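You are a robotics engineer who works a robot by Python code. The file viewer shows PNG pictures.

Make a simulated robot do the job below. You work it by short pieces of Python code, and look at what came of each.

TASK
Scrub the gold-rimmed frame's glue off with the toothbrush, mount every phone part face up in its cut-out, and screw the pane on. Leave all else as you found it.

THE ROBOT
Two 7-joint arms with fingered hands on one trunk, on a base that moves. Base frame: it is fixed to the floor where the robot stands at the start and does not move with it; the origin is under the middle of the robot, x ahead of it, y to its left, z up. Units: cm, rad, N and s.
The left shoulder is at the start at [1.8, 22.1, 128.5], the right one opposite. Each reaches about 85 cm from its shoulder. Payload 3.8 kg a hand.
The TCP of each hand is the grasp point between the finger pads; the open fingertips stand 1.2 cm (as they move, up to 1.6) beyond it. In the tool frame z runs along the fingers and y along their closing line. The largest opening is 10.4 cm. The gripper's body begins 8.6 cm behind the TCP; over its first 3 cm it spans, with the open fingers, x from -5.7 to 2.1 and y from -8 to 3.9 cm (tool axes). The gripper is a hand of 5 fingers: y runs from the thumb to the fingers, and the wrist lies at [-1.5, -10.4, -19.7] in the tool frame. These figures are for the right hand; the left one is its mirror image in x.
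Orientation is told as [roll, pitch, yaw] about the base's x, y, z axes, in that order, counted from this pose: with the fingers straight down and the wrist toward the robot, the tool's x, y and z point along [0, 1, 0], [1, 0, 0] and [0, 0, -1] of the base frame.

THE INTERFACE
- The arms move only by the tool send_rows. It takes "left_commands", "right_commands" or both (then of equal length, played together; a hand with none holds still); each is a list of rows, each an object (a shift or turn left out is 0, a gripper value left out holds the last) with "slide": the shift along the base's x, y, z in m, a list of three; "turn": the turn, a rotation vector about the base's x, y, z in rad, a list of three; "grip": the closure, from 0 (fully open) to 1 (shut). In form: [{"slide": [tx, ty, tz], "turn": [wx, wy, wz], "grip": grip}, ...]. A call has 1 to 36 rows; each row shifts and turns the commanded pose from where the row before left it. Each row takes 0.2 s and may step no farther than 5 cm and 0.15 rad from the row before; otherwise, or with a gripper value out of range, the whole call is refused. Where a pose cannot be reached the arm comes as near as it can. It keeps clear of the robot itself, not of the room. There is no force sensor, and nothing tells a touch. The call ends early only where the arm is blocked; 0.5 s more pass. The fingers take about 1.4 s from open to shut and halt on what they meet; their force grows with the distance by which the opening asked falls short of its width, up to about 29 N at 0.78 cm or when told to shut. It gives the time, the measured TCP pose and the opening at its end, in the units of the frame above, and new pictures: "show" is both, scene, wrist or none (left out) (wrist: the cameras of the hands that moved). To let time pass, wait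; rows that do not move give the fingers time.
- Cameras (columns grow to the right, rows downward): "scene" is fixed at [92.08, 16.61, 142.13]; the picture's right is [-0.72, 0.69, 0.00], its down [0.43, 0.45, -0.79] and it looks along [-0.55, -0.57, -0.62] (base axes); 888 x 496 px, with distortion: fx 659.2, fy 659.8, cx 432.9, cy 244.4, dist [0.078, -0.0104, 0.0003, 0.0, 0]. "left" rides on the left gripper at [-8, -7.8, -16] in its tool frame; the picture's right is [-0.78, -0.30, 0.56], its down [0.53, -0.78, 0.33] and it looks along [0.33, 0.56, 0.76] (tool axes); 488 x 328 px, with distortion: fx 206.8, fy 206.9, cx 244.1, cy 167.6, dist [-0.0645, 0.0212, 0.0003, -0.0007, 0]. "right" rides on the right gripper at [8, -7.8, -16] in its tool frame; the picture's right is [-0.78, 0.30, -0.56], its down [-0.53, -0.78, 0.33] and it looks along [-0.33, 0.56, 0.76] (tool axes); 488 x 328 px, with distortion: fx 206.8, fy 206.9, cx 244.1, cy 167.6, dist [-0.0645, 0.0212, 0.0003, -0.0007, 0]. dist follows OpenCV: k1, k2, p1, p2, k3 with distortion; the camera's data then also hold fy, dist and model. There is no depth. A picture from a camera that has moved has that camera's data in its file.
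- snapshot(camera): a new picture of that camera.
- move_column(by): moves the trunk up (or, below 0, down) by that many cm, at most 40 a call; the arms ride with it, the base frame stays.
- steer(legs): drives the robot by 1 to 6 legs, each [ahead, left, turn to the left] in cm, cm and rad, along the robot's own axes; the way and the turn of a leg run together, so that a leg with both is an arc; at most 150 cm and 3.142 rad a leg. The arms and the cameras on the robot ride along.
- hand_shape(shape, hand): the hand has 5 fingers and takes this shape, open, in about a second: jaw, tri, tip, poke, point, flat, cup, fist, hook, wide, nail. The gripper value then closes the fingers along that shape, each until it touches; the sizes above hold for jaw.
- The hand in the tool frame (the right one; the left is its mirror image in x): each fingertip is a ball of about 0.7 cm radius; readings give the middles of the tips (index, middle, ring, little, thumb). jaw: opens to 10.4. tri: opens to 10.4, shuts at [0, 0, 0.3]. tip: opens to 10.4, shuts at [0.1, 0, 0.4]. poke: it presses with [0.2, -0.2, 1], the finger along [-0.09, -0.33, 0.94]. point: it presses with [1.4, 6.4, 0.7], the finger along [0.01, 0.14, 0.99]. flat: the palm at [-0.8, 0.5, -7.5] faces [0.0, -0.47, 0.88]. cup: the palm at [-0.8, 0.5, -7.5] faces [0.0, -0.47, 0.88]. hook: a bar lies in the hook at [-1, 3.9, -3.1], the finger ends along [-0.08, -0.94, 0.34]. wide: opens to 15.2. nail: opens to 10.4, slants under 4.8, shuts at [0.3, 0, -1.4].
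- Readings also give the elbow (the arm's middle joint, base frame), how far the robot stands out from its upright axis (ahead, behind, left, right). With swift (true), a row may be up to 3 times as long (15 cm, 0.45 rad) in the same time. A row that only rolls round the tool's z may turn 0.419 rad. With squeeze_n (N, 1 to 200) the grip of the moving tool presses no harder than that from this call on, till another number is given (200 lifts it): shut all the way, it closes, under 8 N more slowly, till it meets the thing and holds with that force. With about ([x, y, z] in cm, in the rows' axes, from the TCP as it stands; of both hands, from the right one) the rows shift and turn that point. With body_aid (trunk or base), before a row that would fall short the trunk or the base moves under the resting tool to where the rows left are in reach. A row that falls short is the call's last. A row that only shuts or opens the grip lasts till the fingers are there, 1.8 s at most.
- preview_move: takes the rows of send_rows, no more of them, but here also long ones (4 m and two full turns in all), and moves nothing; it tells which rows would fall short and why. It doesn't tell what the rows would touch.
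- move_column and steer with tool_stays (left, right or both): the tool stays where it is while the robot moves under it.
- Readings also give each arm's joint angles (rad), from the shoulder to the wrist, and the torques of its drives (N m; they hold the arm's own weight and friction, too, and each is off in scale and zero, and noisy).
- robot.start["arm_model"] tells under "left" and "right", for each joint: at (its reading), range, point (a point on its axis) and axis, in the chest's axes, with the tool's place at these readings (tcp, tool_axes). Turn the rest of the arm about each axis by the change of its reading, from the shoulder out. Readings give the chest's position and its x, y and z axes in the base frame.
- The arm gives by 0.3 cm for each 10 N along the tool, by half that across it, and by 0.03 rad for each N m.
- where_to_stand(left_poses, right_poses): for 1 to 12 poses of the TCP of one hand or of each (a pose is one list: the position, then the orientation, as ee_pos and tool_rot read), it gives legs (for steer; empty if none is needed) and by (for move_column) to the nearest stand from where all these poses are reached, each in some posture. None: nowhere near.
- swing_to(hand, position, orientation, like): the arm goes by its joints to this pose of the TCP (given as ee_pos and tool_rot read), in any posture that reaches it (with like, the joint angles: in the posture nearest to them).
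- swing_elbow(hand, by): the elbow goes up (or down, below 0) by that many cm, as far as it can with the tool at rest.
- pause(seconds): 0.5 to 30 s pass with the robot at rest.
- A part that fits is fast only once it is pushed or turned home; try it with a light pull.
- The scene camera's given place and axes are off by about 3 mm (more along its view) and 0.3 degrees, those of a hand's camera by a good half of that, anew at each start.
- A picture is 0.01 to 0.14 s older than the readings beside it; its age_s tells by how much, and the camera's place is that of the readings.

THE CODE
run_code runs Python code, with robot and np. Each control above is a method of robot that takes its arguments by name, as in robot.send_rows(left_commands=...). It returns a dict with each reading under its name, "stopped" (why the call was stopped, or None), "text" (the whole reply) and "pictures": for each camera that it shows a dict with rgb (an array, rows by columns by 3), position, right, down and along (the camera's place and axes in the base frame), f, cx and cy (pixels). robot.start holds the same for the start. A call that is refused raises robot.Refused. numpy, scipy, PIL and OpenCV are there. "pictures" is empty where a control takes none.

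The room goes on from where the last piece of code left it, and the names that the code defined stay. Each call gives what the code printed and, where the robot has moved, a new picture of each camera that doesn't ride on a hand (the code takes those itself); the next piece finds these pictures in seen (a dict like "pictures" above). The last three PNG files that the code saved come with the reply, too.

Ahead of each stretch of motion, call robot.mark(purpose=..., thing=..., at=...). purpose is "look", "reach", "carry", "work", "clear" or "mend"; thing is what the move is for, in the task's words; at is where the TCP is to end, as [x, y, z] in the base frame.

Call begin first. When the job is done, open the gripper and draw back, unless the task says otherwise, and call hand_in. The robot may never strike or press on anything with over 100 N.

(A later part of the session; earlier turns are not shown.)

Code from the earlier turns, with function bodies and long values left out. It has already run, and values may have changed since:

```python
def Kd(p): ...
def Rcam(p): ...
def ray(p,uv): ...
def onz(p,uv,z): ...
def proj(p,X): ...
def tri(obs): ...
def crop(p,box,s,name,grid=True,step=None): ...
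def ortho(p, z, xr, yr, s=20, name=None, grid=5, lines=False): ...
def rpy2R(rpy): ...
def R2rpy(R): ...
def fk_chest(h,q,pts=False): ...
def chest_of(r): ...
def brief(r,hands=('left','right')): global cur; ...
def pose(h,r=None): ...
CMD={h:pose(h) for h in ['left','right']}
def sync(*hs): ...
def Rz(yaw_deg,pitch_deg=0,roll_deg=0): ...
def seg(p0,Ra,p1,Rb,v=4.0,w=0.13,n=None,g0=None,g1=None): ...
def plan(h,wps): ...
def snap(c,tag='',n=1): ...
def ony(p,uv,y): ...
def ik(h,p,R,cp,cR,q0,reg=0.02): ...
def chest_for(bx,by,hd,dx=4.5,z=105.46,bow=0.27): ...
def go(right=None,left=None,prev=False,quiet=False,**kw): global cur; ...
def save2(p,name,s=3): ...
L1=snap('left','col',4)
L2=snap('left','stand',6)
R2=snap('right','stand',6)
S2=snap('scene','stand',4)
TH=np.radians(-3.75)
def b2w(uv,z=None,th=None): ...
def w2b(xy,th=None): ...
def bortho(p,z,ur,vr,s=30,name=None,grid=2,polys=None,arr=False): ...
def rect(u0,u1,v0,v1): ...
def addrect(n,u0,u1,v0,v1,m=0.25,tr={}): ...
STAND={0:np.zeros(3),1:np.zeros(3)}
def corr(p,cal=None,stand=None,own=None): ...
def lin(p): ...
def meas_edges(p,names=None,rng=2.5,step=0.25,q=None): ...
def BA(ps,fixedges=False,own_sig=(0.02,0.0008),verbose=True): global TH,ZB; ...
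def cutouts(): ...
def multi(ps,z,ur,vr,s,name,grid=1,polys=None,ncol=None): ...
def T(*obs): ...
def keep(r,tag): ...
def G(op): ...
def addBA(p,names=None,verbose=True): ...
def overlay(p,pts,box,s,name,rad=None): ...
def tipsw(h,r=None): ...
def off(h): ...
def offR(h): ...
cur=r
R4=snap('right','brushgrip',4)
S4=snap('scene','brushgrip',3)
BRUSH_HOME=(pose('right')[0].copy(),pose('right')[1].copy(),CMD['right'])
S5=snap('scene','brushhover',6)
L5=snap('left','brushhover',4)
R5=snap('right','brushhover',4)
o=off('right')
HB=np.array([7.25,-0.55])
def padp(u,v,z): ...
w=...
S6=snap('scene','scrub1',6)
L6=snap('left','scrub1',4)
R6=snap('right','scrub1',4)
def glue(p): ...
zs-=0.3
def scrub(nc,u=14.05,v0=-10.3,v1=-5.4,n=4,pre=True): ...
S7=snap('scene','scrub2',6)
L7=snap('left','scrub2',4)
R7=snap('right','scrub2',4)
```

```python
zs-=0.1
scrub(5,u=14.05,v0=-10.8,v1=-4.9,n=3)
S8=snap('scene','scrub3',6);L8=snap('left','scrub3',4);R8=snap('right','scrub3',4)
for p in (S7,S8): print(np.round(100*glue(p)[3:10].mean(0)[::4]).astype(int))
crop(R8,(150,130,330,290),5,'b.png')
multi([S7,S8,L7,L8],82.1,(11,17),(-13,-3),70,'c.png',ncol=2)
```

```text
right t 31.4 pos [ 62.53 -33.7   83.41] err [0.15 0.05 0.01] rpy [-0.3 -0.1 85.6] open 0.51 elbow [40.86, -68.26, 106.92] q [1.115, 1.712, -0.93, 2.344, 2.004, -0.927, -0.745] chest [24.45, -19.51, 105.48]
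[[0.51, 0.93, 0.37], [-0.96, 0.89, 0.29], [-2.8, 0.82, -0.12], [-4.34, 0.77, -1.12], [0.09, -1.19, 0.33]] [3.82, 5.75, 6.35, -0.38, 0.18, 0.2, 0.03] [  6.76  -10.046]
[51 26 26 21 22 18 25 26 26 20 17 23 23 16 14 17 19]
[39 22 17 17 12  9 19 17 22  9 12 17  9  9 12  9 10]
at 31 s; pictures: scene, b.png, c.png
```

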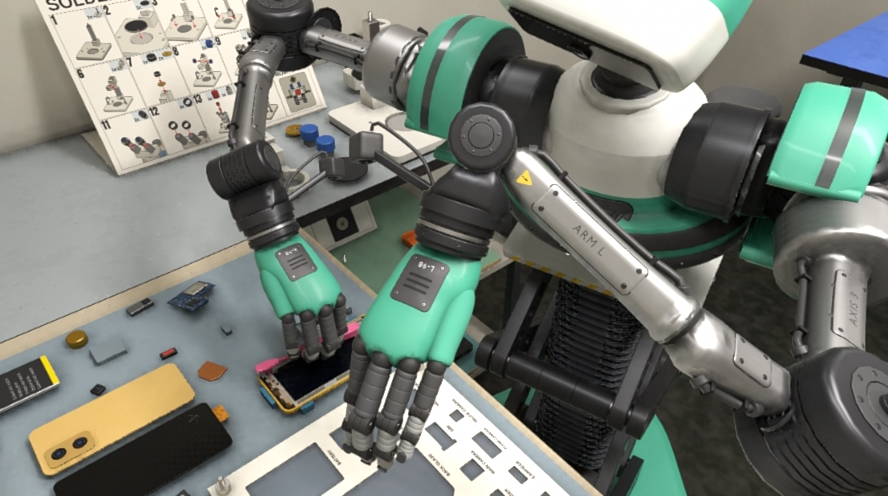

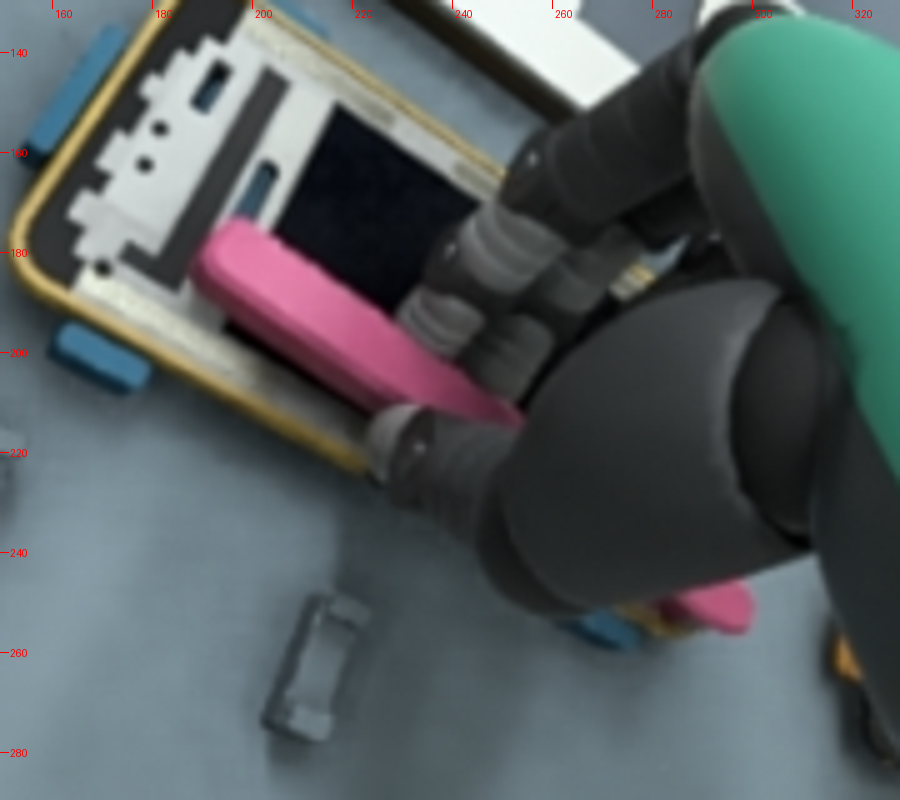

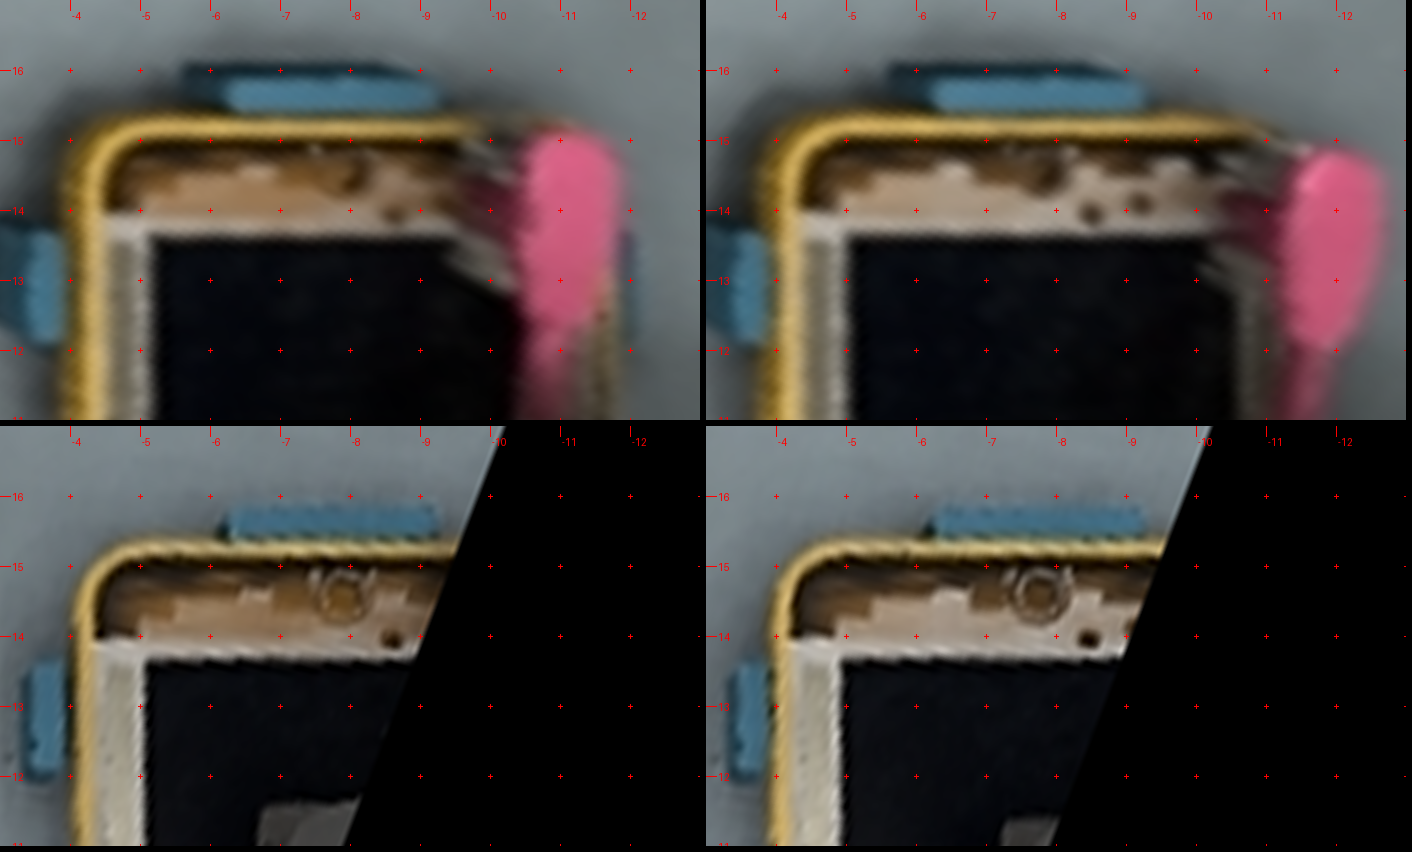

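```python
scrub(6,u=14.25,v0=-10.6,v1=-4.5,n=3)
S9=snap('scene','scrub4',6);L9=snap('left','scrub4',4);R9=snap('right','scrub4',4)
for p in (S8,S9): print(np.round(100*glue(p)[3:10].mean(0)[::4]).astype(int))
crop(R9,(150,130,330,290),5,'b.png')
multi([S8,S9,L8,L9],82.1,(11,17),(-13,-3),70,'c.png',ncol=2)
```

```text
right t 39.9 pos [ 62.71 -33.68  83.37] err [ 0.11 -0.11 -0.03] rpy [-0.3 -0.1 85.7] open 0.46 elbow [41.25, -68.36, 107.47] q [1.03, 1.709, -0.85, 2.334, 2.011, -0.922, -0.75] chest [24.44, -19.51, 105.52]
[[0.67, 0.92, 0.45], [-1.1, 0.87, 0.3], [-2.63, 0.69, -0.05], [-4.34, 0.77, -1.12], [0.08, -1.27, 0.3]] [4.95, 6.29, 6.54, -0.48, 0.18, 0.39, 0.02] [  6.938 -10.013]
[39 22 17 17 12  9 19 17 22  9 12 17  9  9 12  9 10]
[29  4  3  3  3  3  4  3  9  3  3  4  4  7 13 14 16]
at 40 s; pictures: scene, b.png, c.png
```

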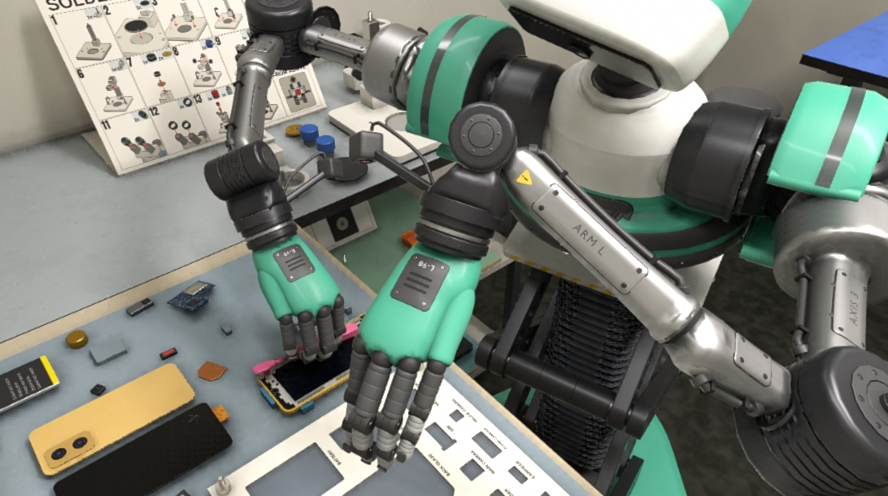

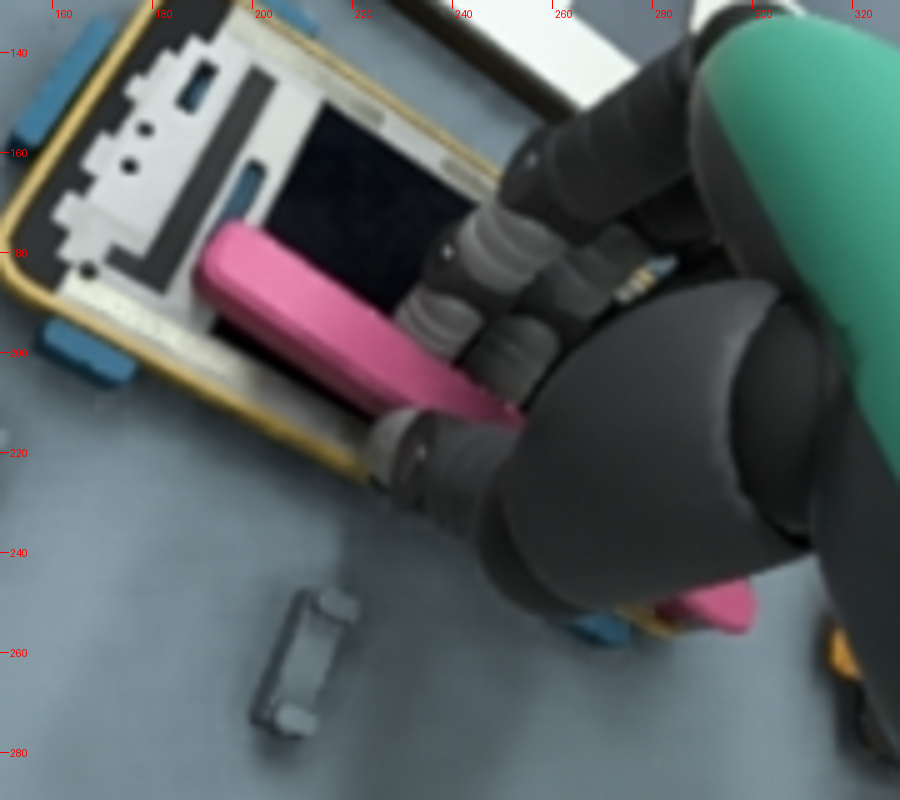

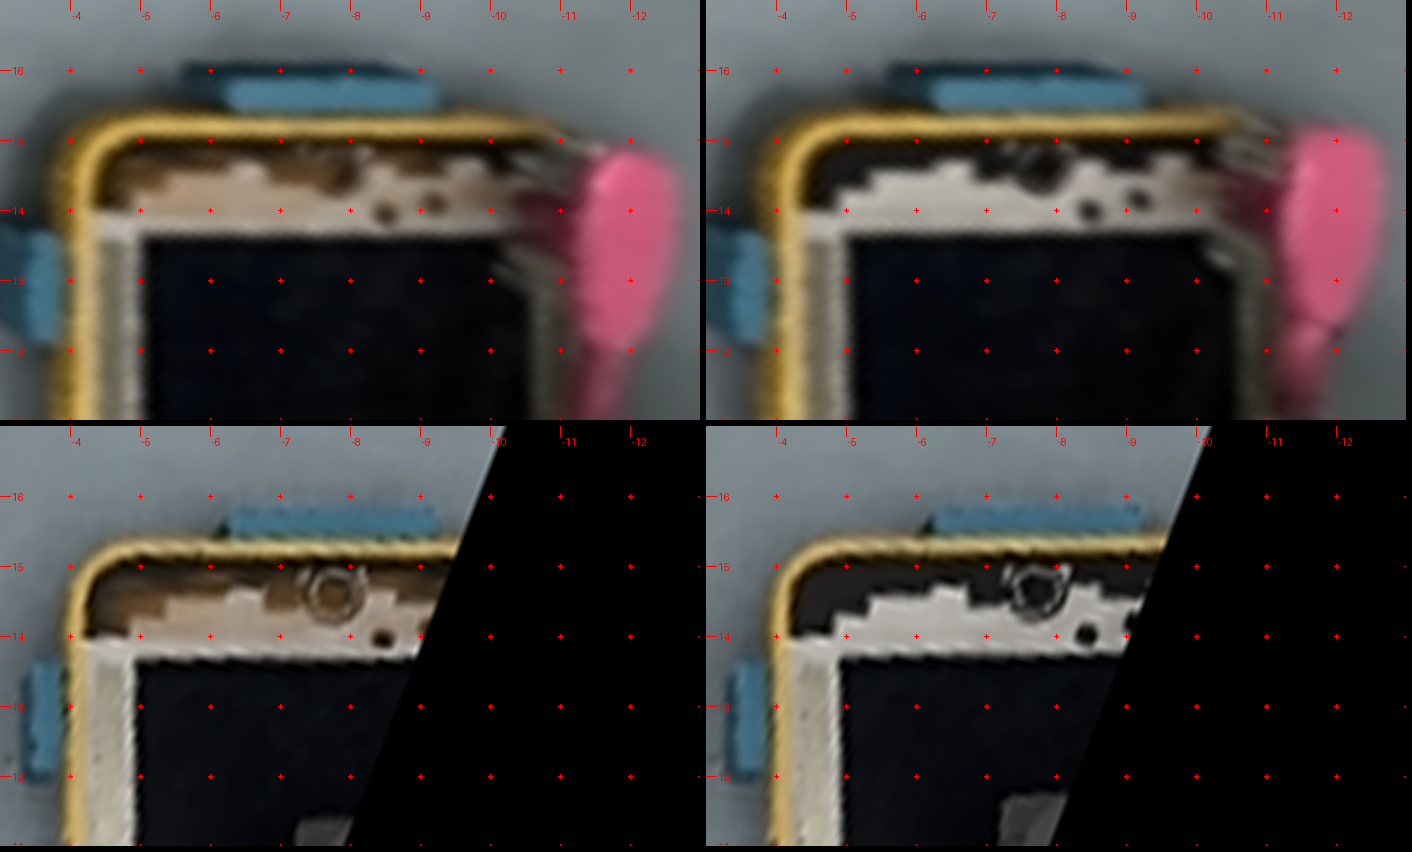

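```python
w=[]
for i in range(5): w+=[dict(p=padp(14.2,-11.3,zs),n=2),dict(p=padp(14.2,-8.6,zs),n=2)]
w+=[dict(p=padp(14.2,-11.3,zs),n=2),dict(p=padp(14.2,-6.0,zs),n=3)]
go(right=w)
S10=snap('scene','scrub5',8);R10=snap('right','scrub5',6)
crop(R10,(230,200,330,290),10,'b.png')
multi([S9,S10,R2,R10],82.1,(11,17),(-13,-3),70,'c.png',ncol=2)
```

```text
right t 45.3 pos [ 63.11 -29.07  83.48] err [ 0.24 -0.09  0.08] rpy [-0.1  0.1 85.7] open 0.51 elbow [45.15, -66.91, 102.93] q [0.983, 1.496, -0.749, 2.332, 1.805, -1.007, -0.517] chest [24.49, -19.51, 105.51]
at 45 s; pictures: scene, b.png, c.png
```

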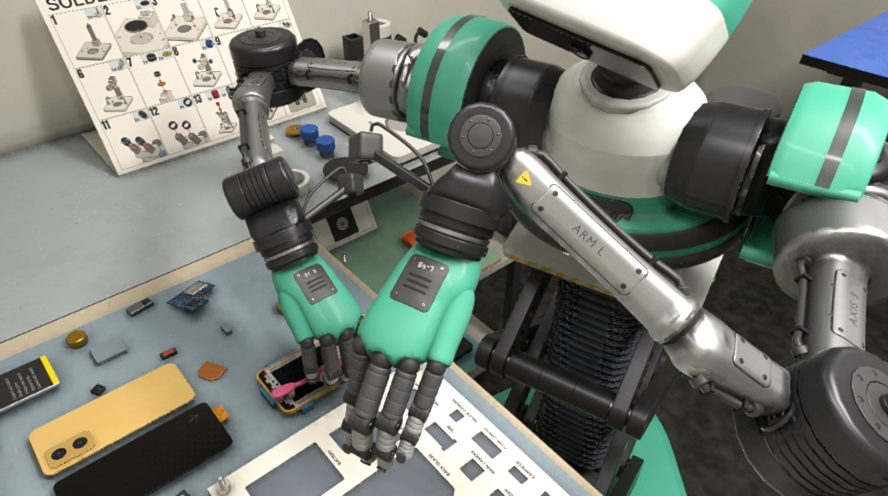

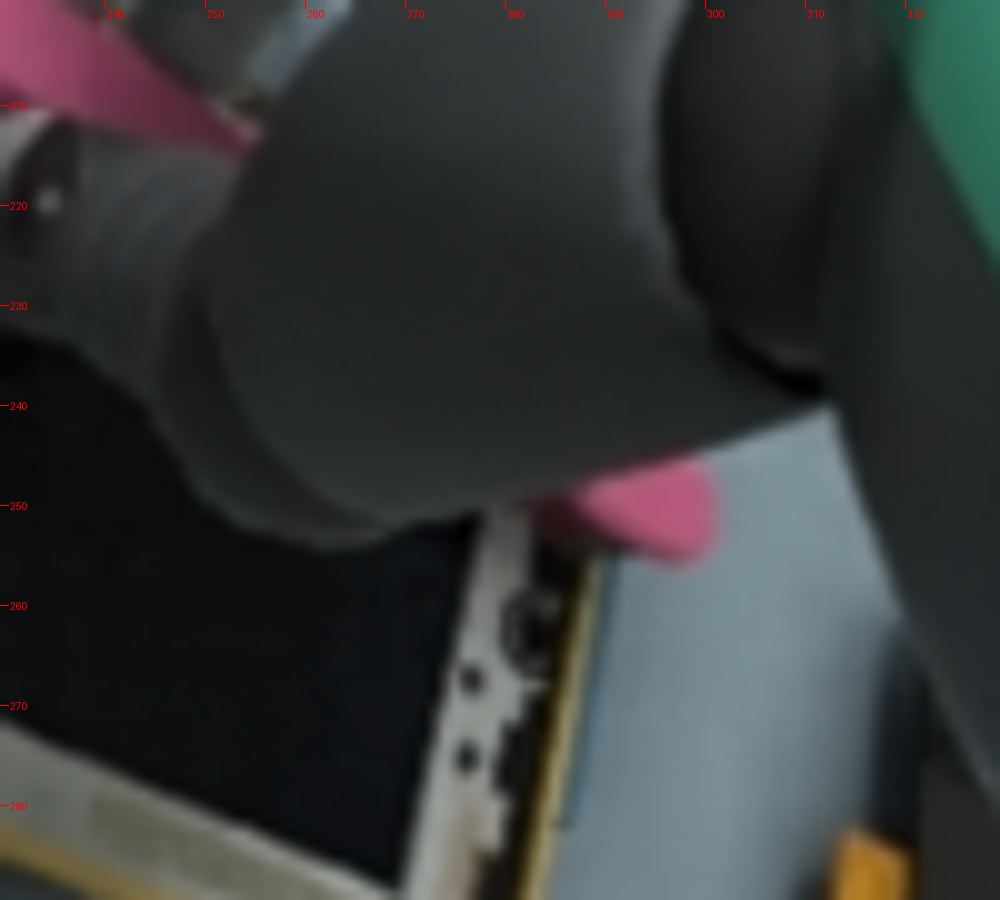

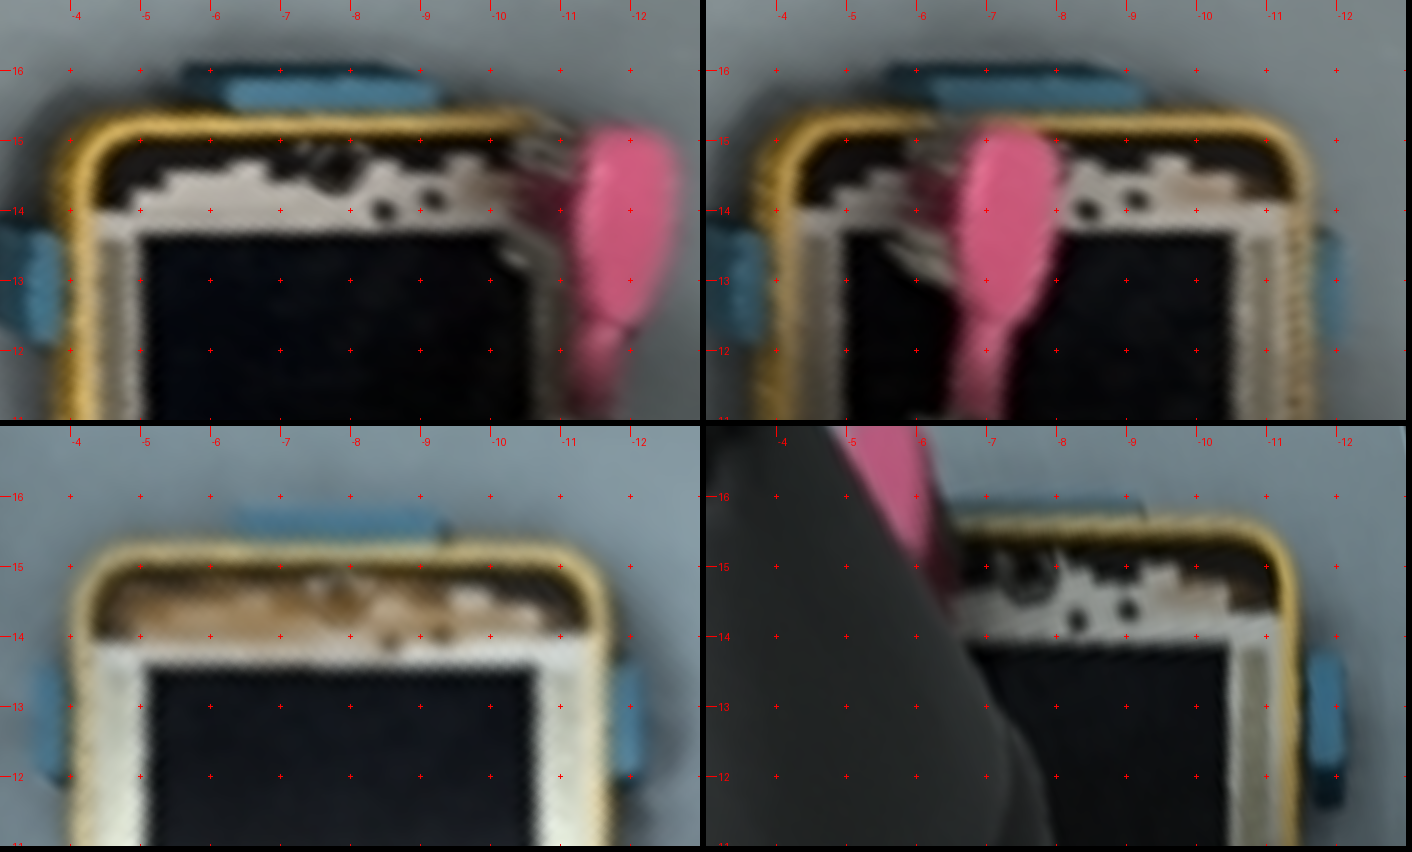

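```python
w=[dict(p=padp(13.9,-10.3,zs),n=3)]
for i in range(4): w+=[dict(p=padp(12.6,-10.3,zs),n=2),dict(p=padp(14.1,-10.3,zs),n=2)]
w+=[dict(p=padp(13.9,-7.5,zs),n=3)]
go(right=w)
S11=snap('scene','scrub6',8);R11=snap('right','scrub6',6)
crop(R11,(150,130,330,300),6,'b.png')
multi([S10,S11,R10,R11],82.1,(11,17),(-13,-3),70,'c.png',ncol=2)
```

```text
right t 50.2 pos [ 62.69 -30.79  83.44] err [ 0.22 -0.34  0.04] rpy [-0.3 -0.1 85.7] open 0.52 elbow [43.72, -67.65, 104.87] q [0.941, 1.581, -0.728, 2.347, 1.874, -0.962, -0.586] chest [24.47, -19.5, 105.52]
at 50 s; pictures: scene, b.png, c.png
```

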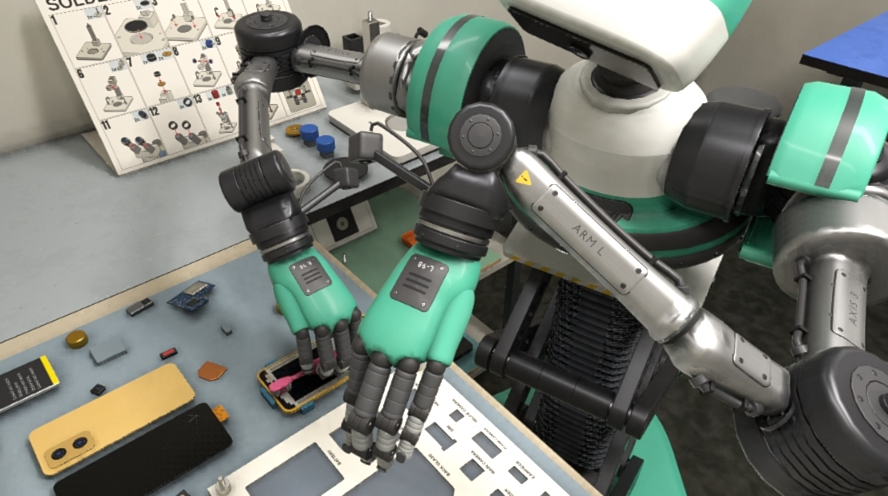

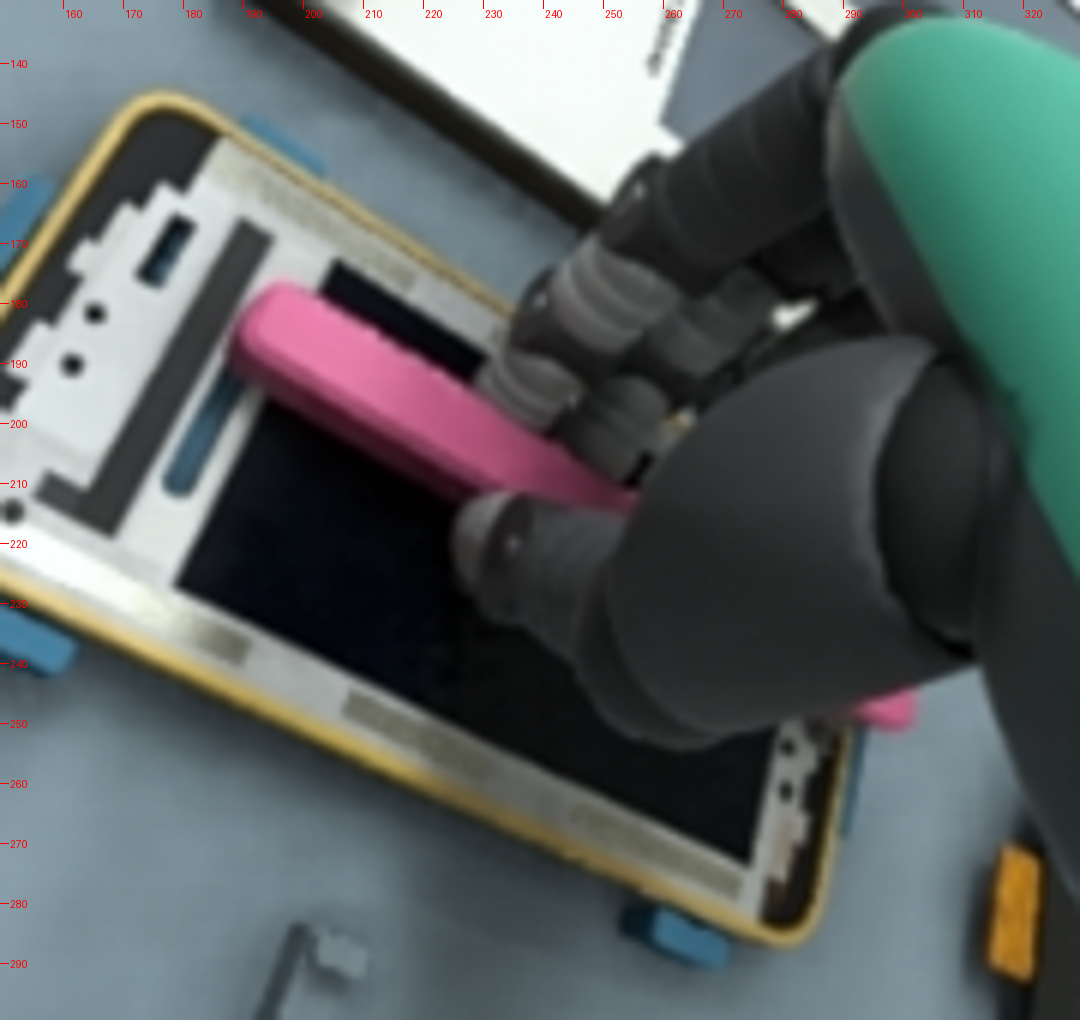

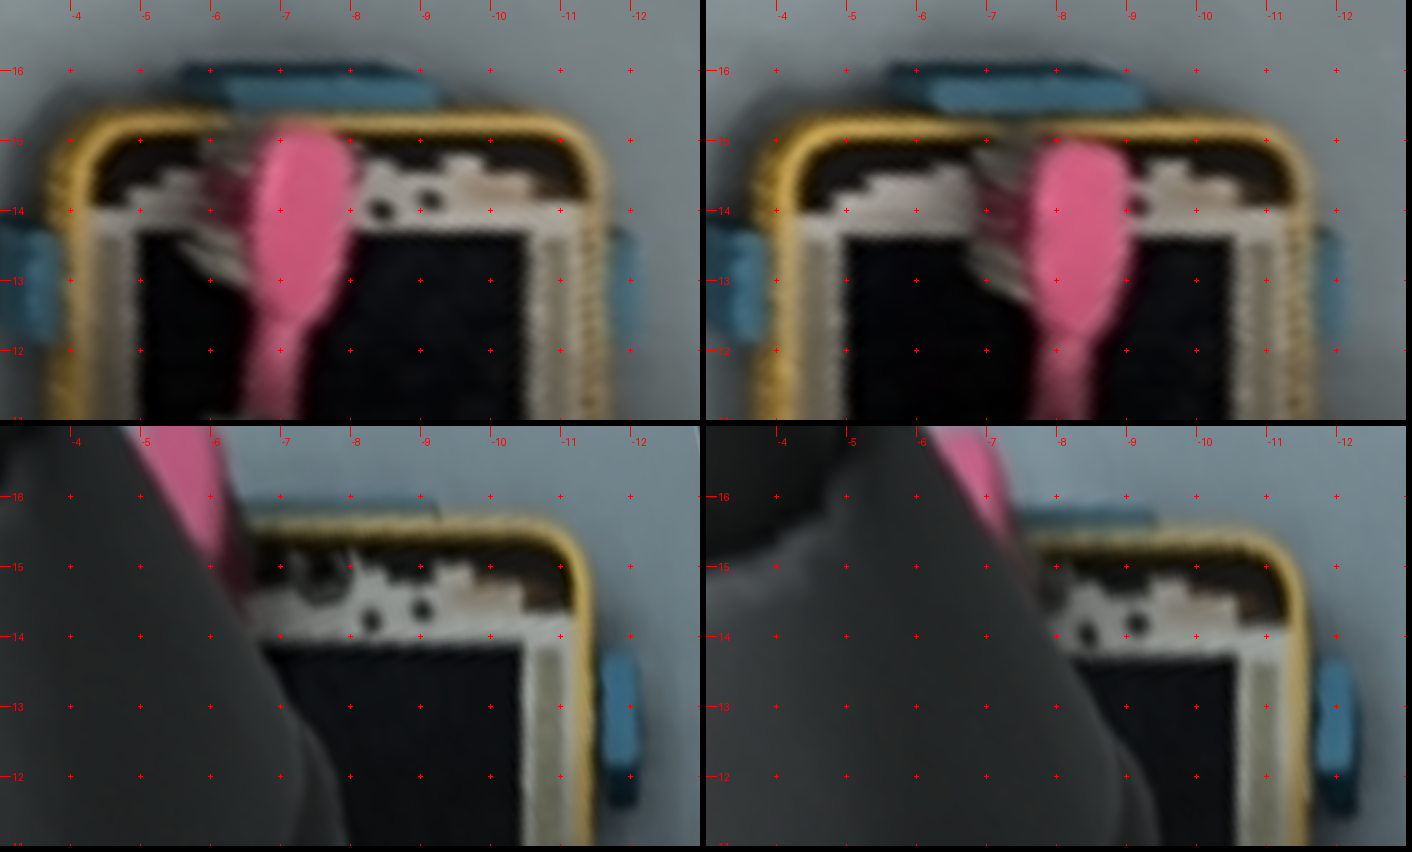

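```python
zs-=0.1
w=[dict(p=padp(14.15,-11.7,zs),n=4)]
for i in range(4): w+=[dict(p=padp(14.15,-9.5,zs),n=3),dict(p=padp(14.15,-11.7,zs),n=3)]
w+=[dict(p=padp(14.1,-7.5,zs),n=4)]
go(right=w)
S12=snap('scene','scrub7',8);R12=snap('right','scrub7',6)
crop(R12,(150,130,330,300),6,'b.png')
multi([S11,S12,R11,R12],82.1,(11,17),(-13,-3),70,'c.png',ncol=2)
print(cur['right_fingertips'],cur['right_joint torques'])
```

```text
right t 56.9 pos [ 62.86 -30.6   83.35] err [ 0.19 -0.13  0.05] rpy [-0.2  0.1 85.7] open 0.47 elbow [43.72, -67.32, 104.4] q [0.949, 1.576, -0.723, 2.342, 1.878, -0.974, -0.585] chest [24.53, -19.49, 105.39]
[[0.6, 1.01, 0.48], [-1.07, 1.02, 0.28], [-2.69, 0.91, -0.07], [-4.34, 0.77, -1.12], [-0.01, -1.14, 0.28]] [4.95, 6.52, 5.87, 0.35, 0.06, 0.7, 0.0]
at 57 s; pictures: scene, b.png, c.png
```

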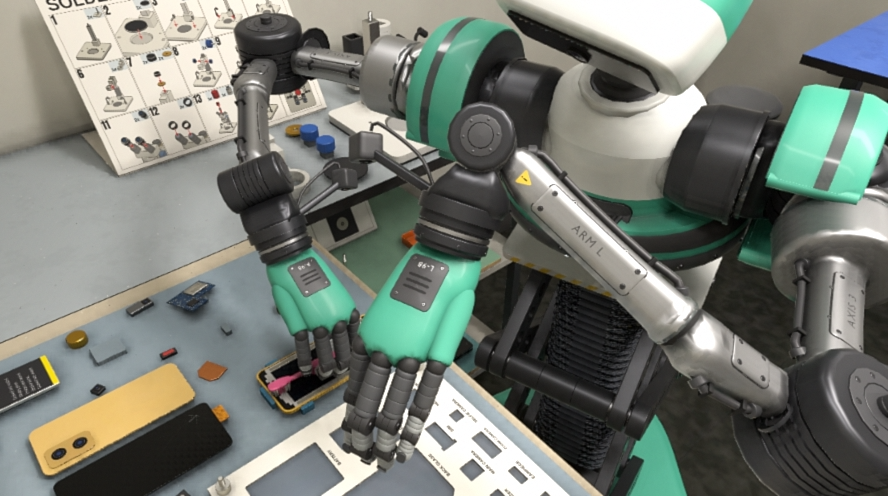

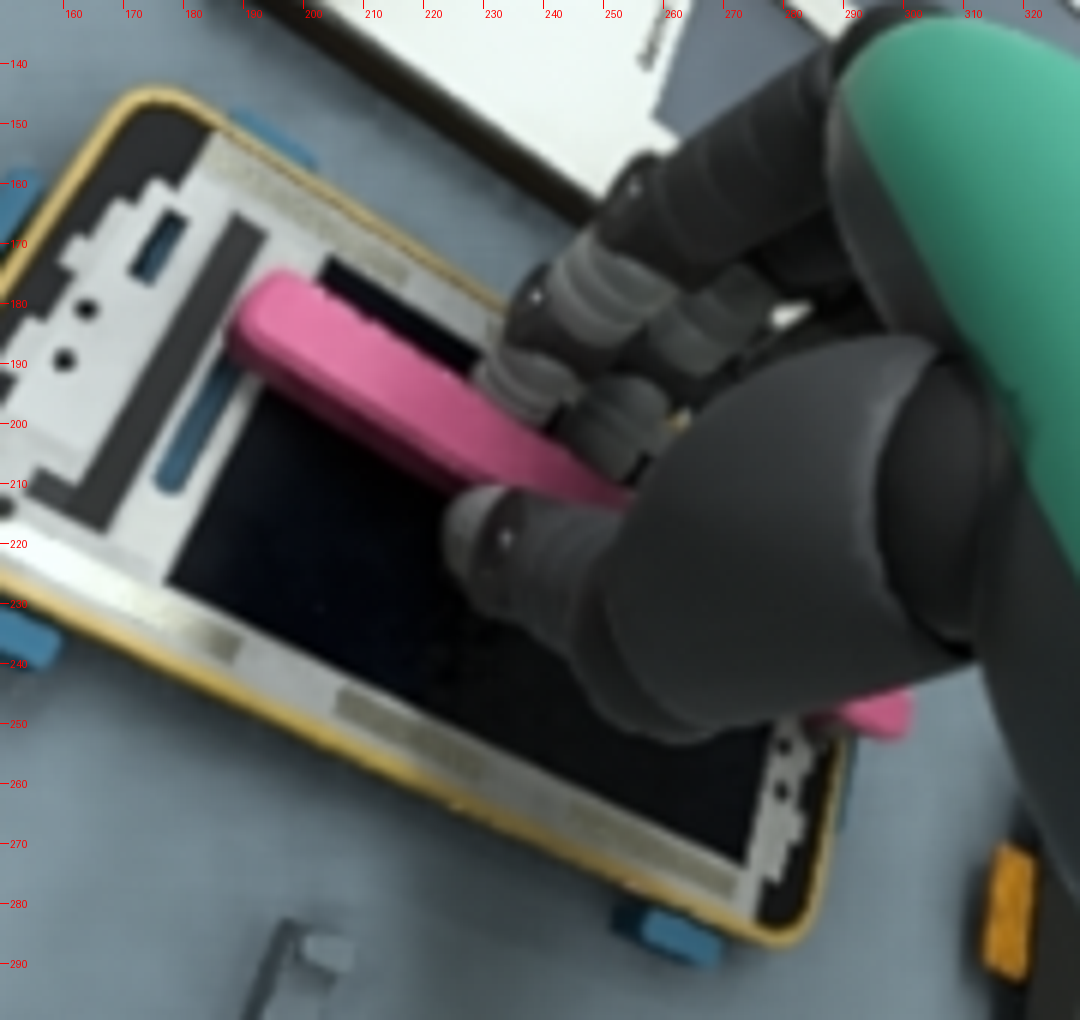

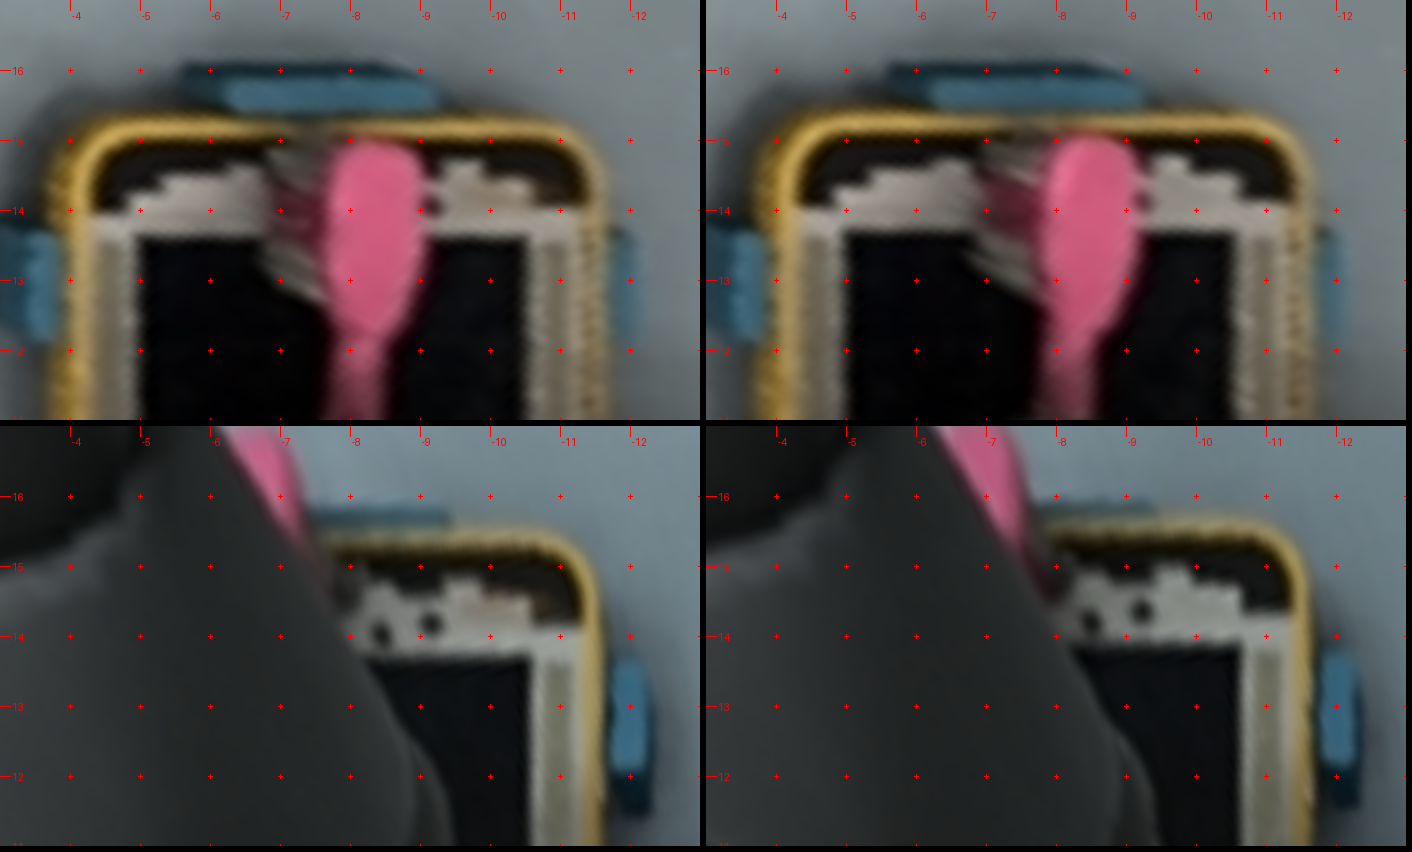

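```python
hp,hR,_=BRUSH_HOME
robot.mark(purpose='carry',thing='toothbrush',at=list(map(float,hp)))
o=np.array([0.17,-0.14,-0.03])
p=CMD['right'][0]
go(right=[dict(p=p+[0,0,1.6],v=.8),dict(p=hp-o+[0,0,1.9],R=Rz(np.degrees(TH)+90+3),v=2.5),dict(p=hp-o+[0,0,1.0],v=.5)])
S13=snap('scene','brushback',8);R13=snap('right','brushback',6);L13=snap('left','brushback',4)
crop(R13,(150,130,330,300),7,'a.png');crop(S13,(245,270,410,420),8,'b.png')
multi([S2,S13,L2,L13],82.1,(11,17),(-13,-3),70,'c.png',ncol=2)
```

```text
right t 58.8 pos [ 59.92 -38.53  84.05] err [ 0.19 -0.14  0.  ] rpy [-0.2  0.2 88.8] open 0.47 elbow [35.77, -68.28, 112.29] q [1.038, 1.976, -0.911, 2.379, 2.283, -0.906, -1.086] chest [24.56, -19.49, 105.38]
at 59 s; pictures: scene, a.png, b.png, c.png
```

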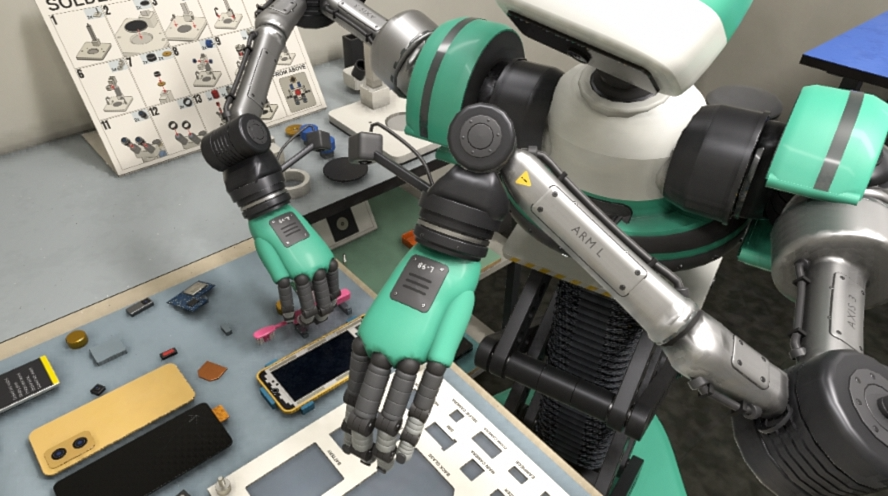

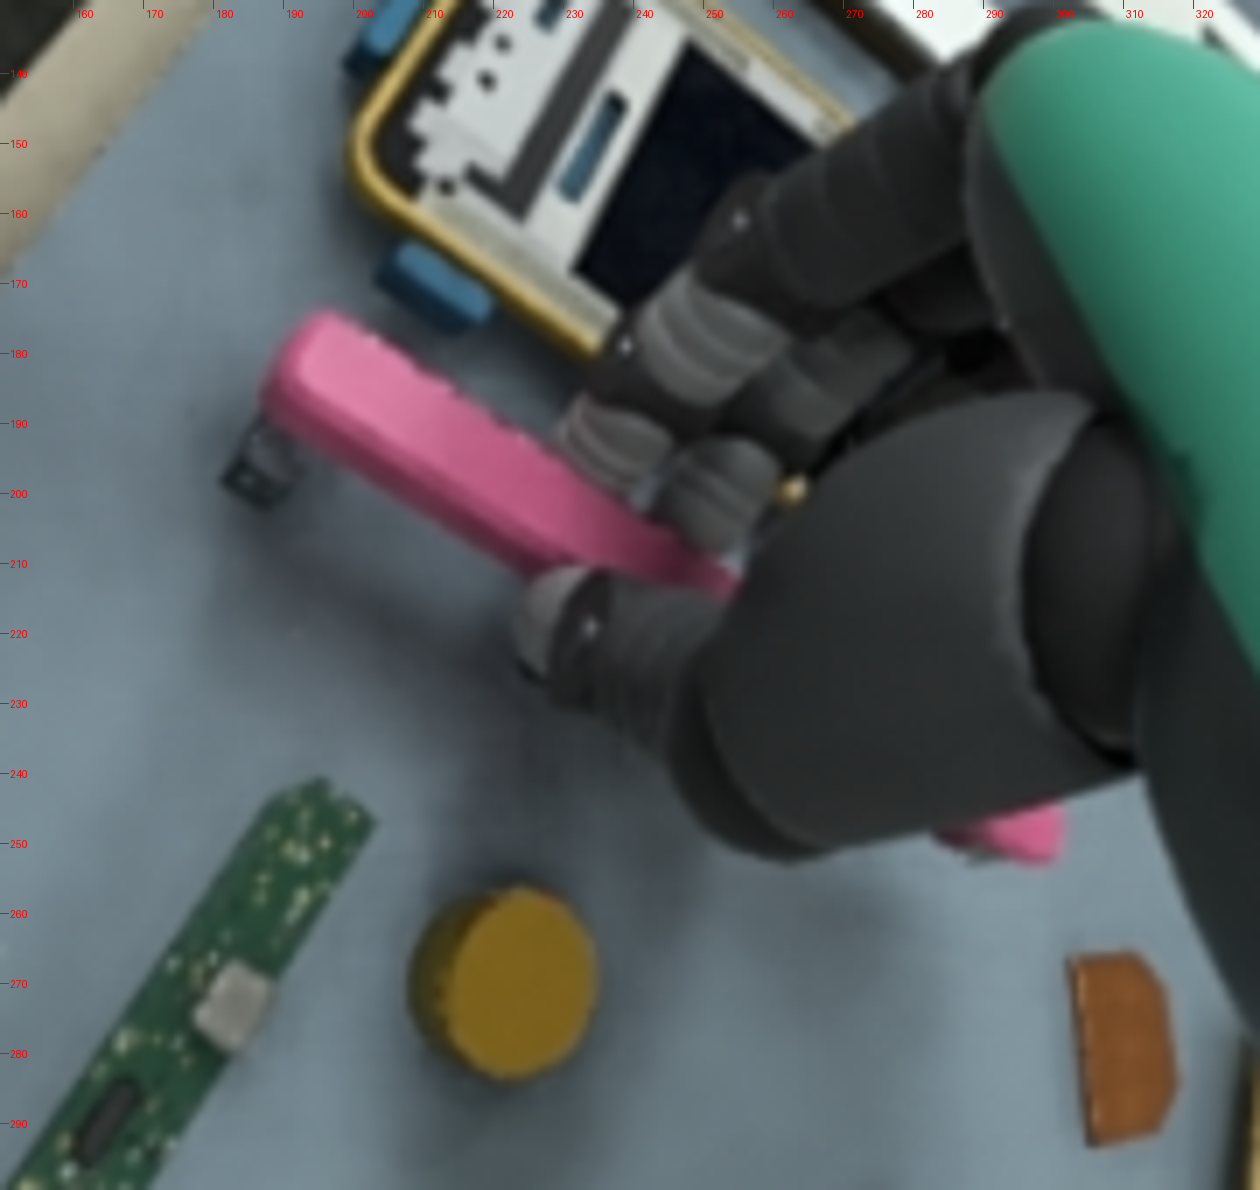

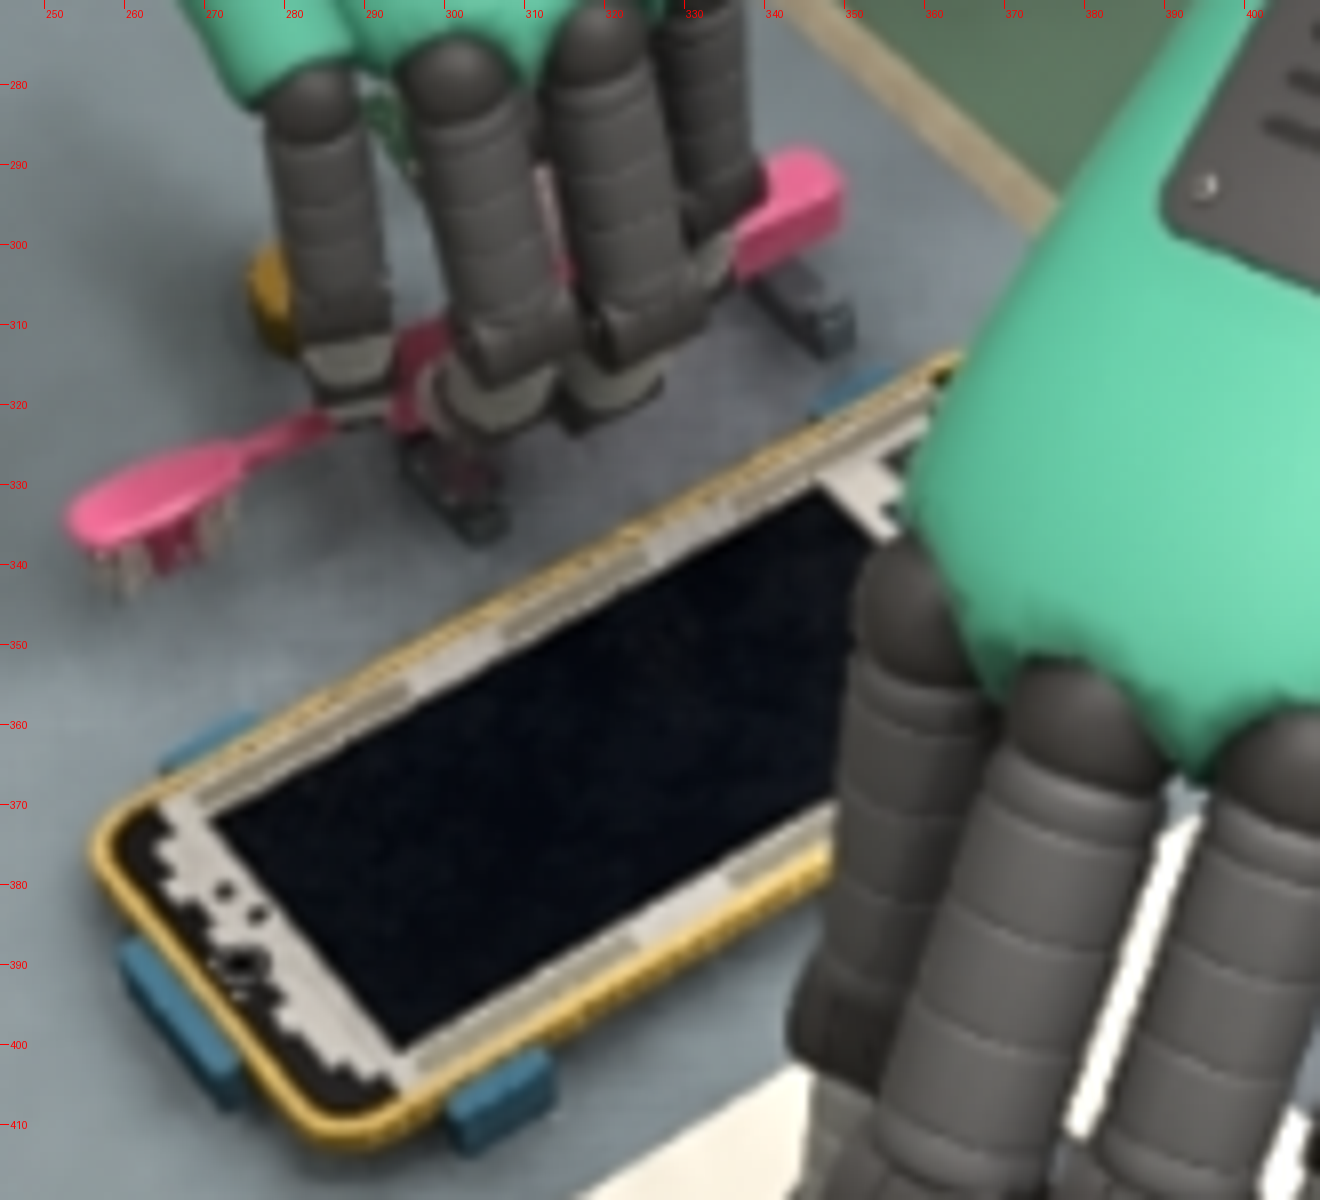

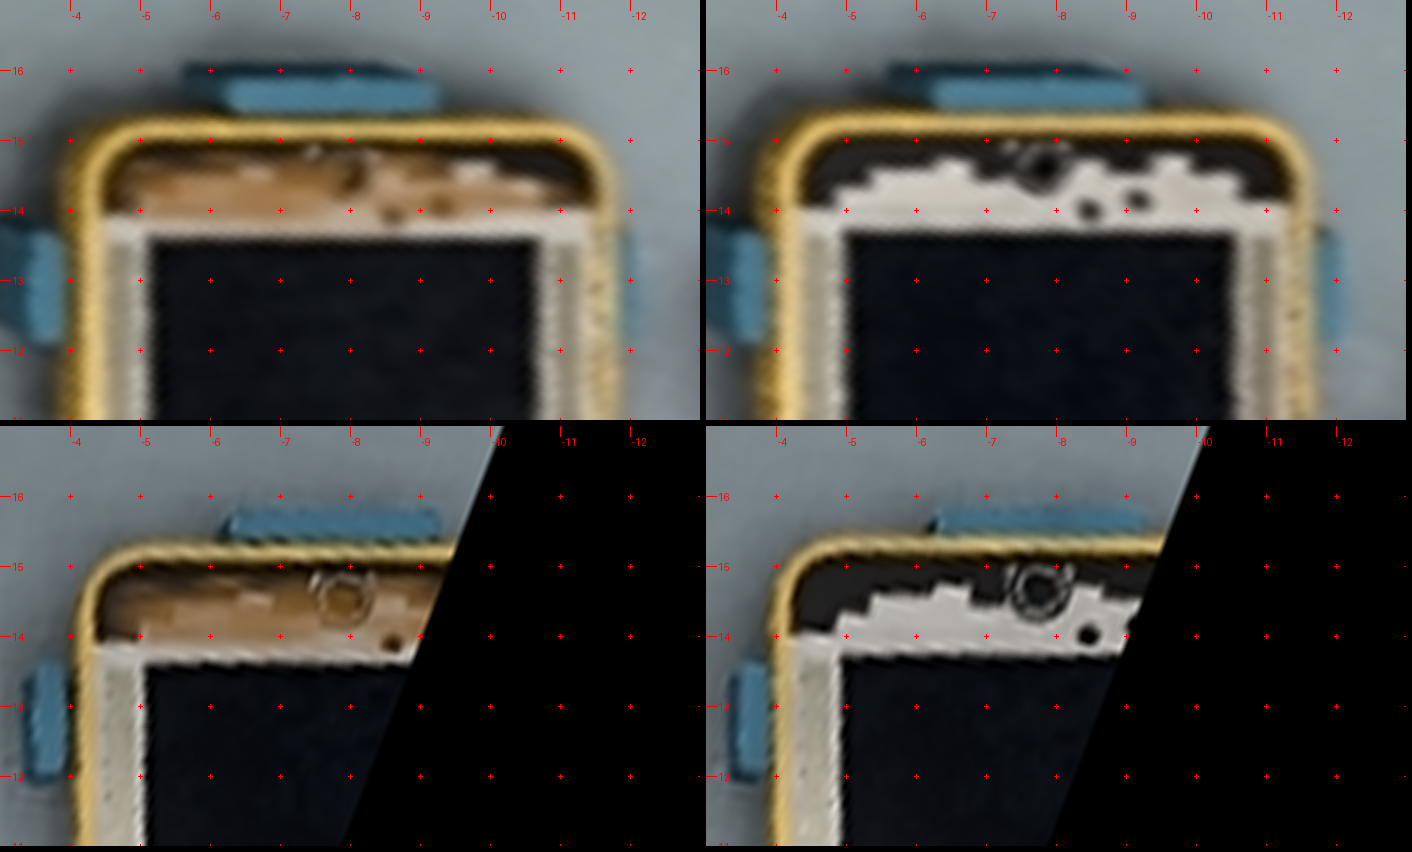

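```python
print('cap',T((S13,(257,333.2)),(R13,(295.3,246.8))))
print('cap at rest',T((S2,(261,344)),(R2,(157.3,224))))
print('tail',T((S13,(344.7,292)),(R13,(197.5,181.5))))
print('tail at grip',T((S4,(346.2,296.7)),(R4,(197.5,182))))
print('tail at rest',T((S2,(346.5,297)),(R2,(68.5,307.8))))
multi([S2,R2,R4,S13,R13],82.95,(-2,15),(-18,-12),55,'a.png')
multi([S2,R2,R4,S13,R13],83.95,(-2,15),(-18,-12),55,'b.png')
```

```text
cap (array([ 67.835, -39.345,  84.031]), array([ 12.452, -15.3  ]), [0.11, 0.11])
cap at rest (array([ 67.893, -38.86 ,  82.593]), array([ 12.476, -14.812]), [0.05, 0.05])
tail (array([ 55.506, -38.242,  83.784]), array([  0.076, -15.074]), [0.05, 0.05])
tail at grip (array([ 55.439, -38.029,  83.055]), array([ -0.006, -14.867]), [0.0, 0.0])
tail at rest (array([ 55.328, -38.002,  82.974]), array([ -0.118, -14.848]), [0.07, 0.07])
at 59 s; pictures: a.png, b.png
```

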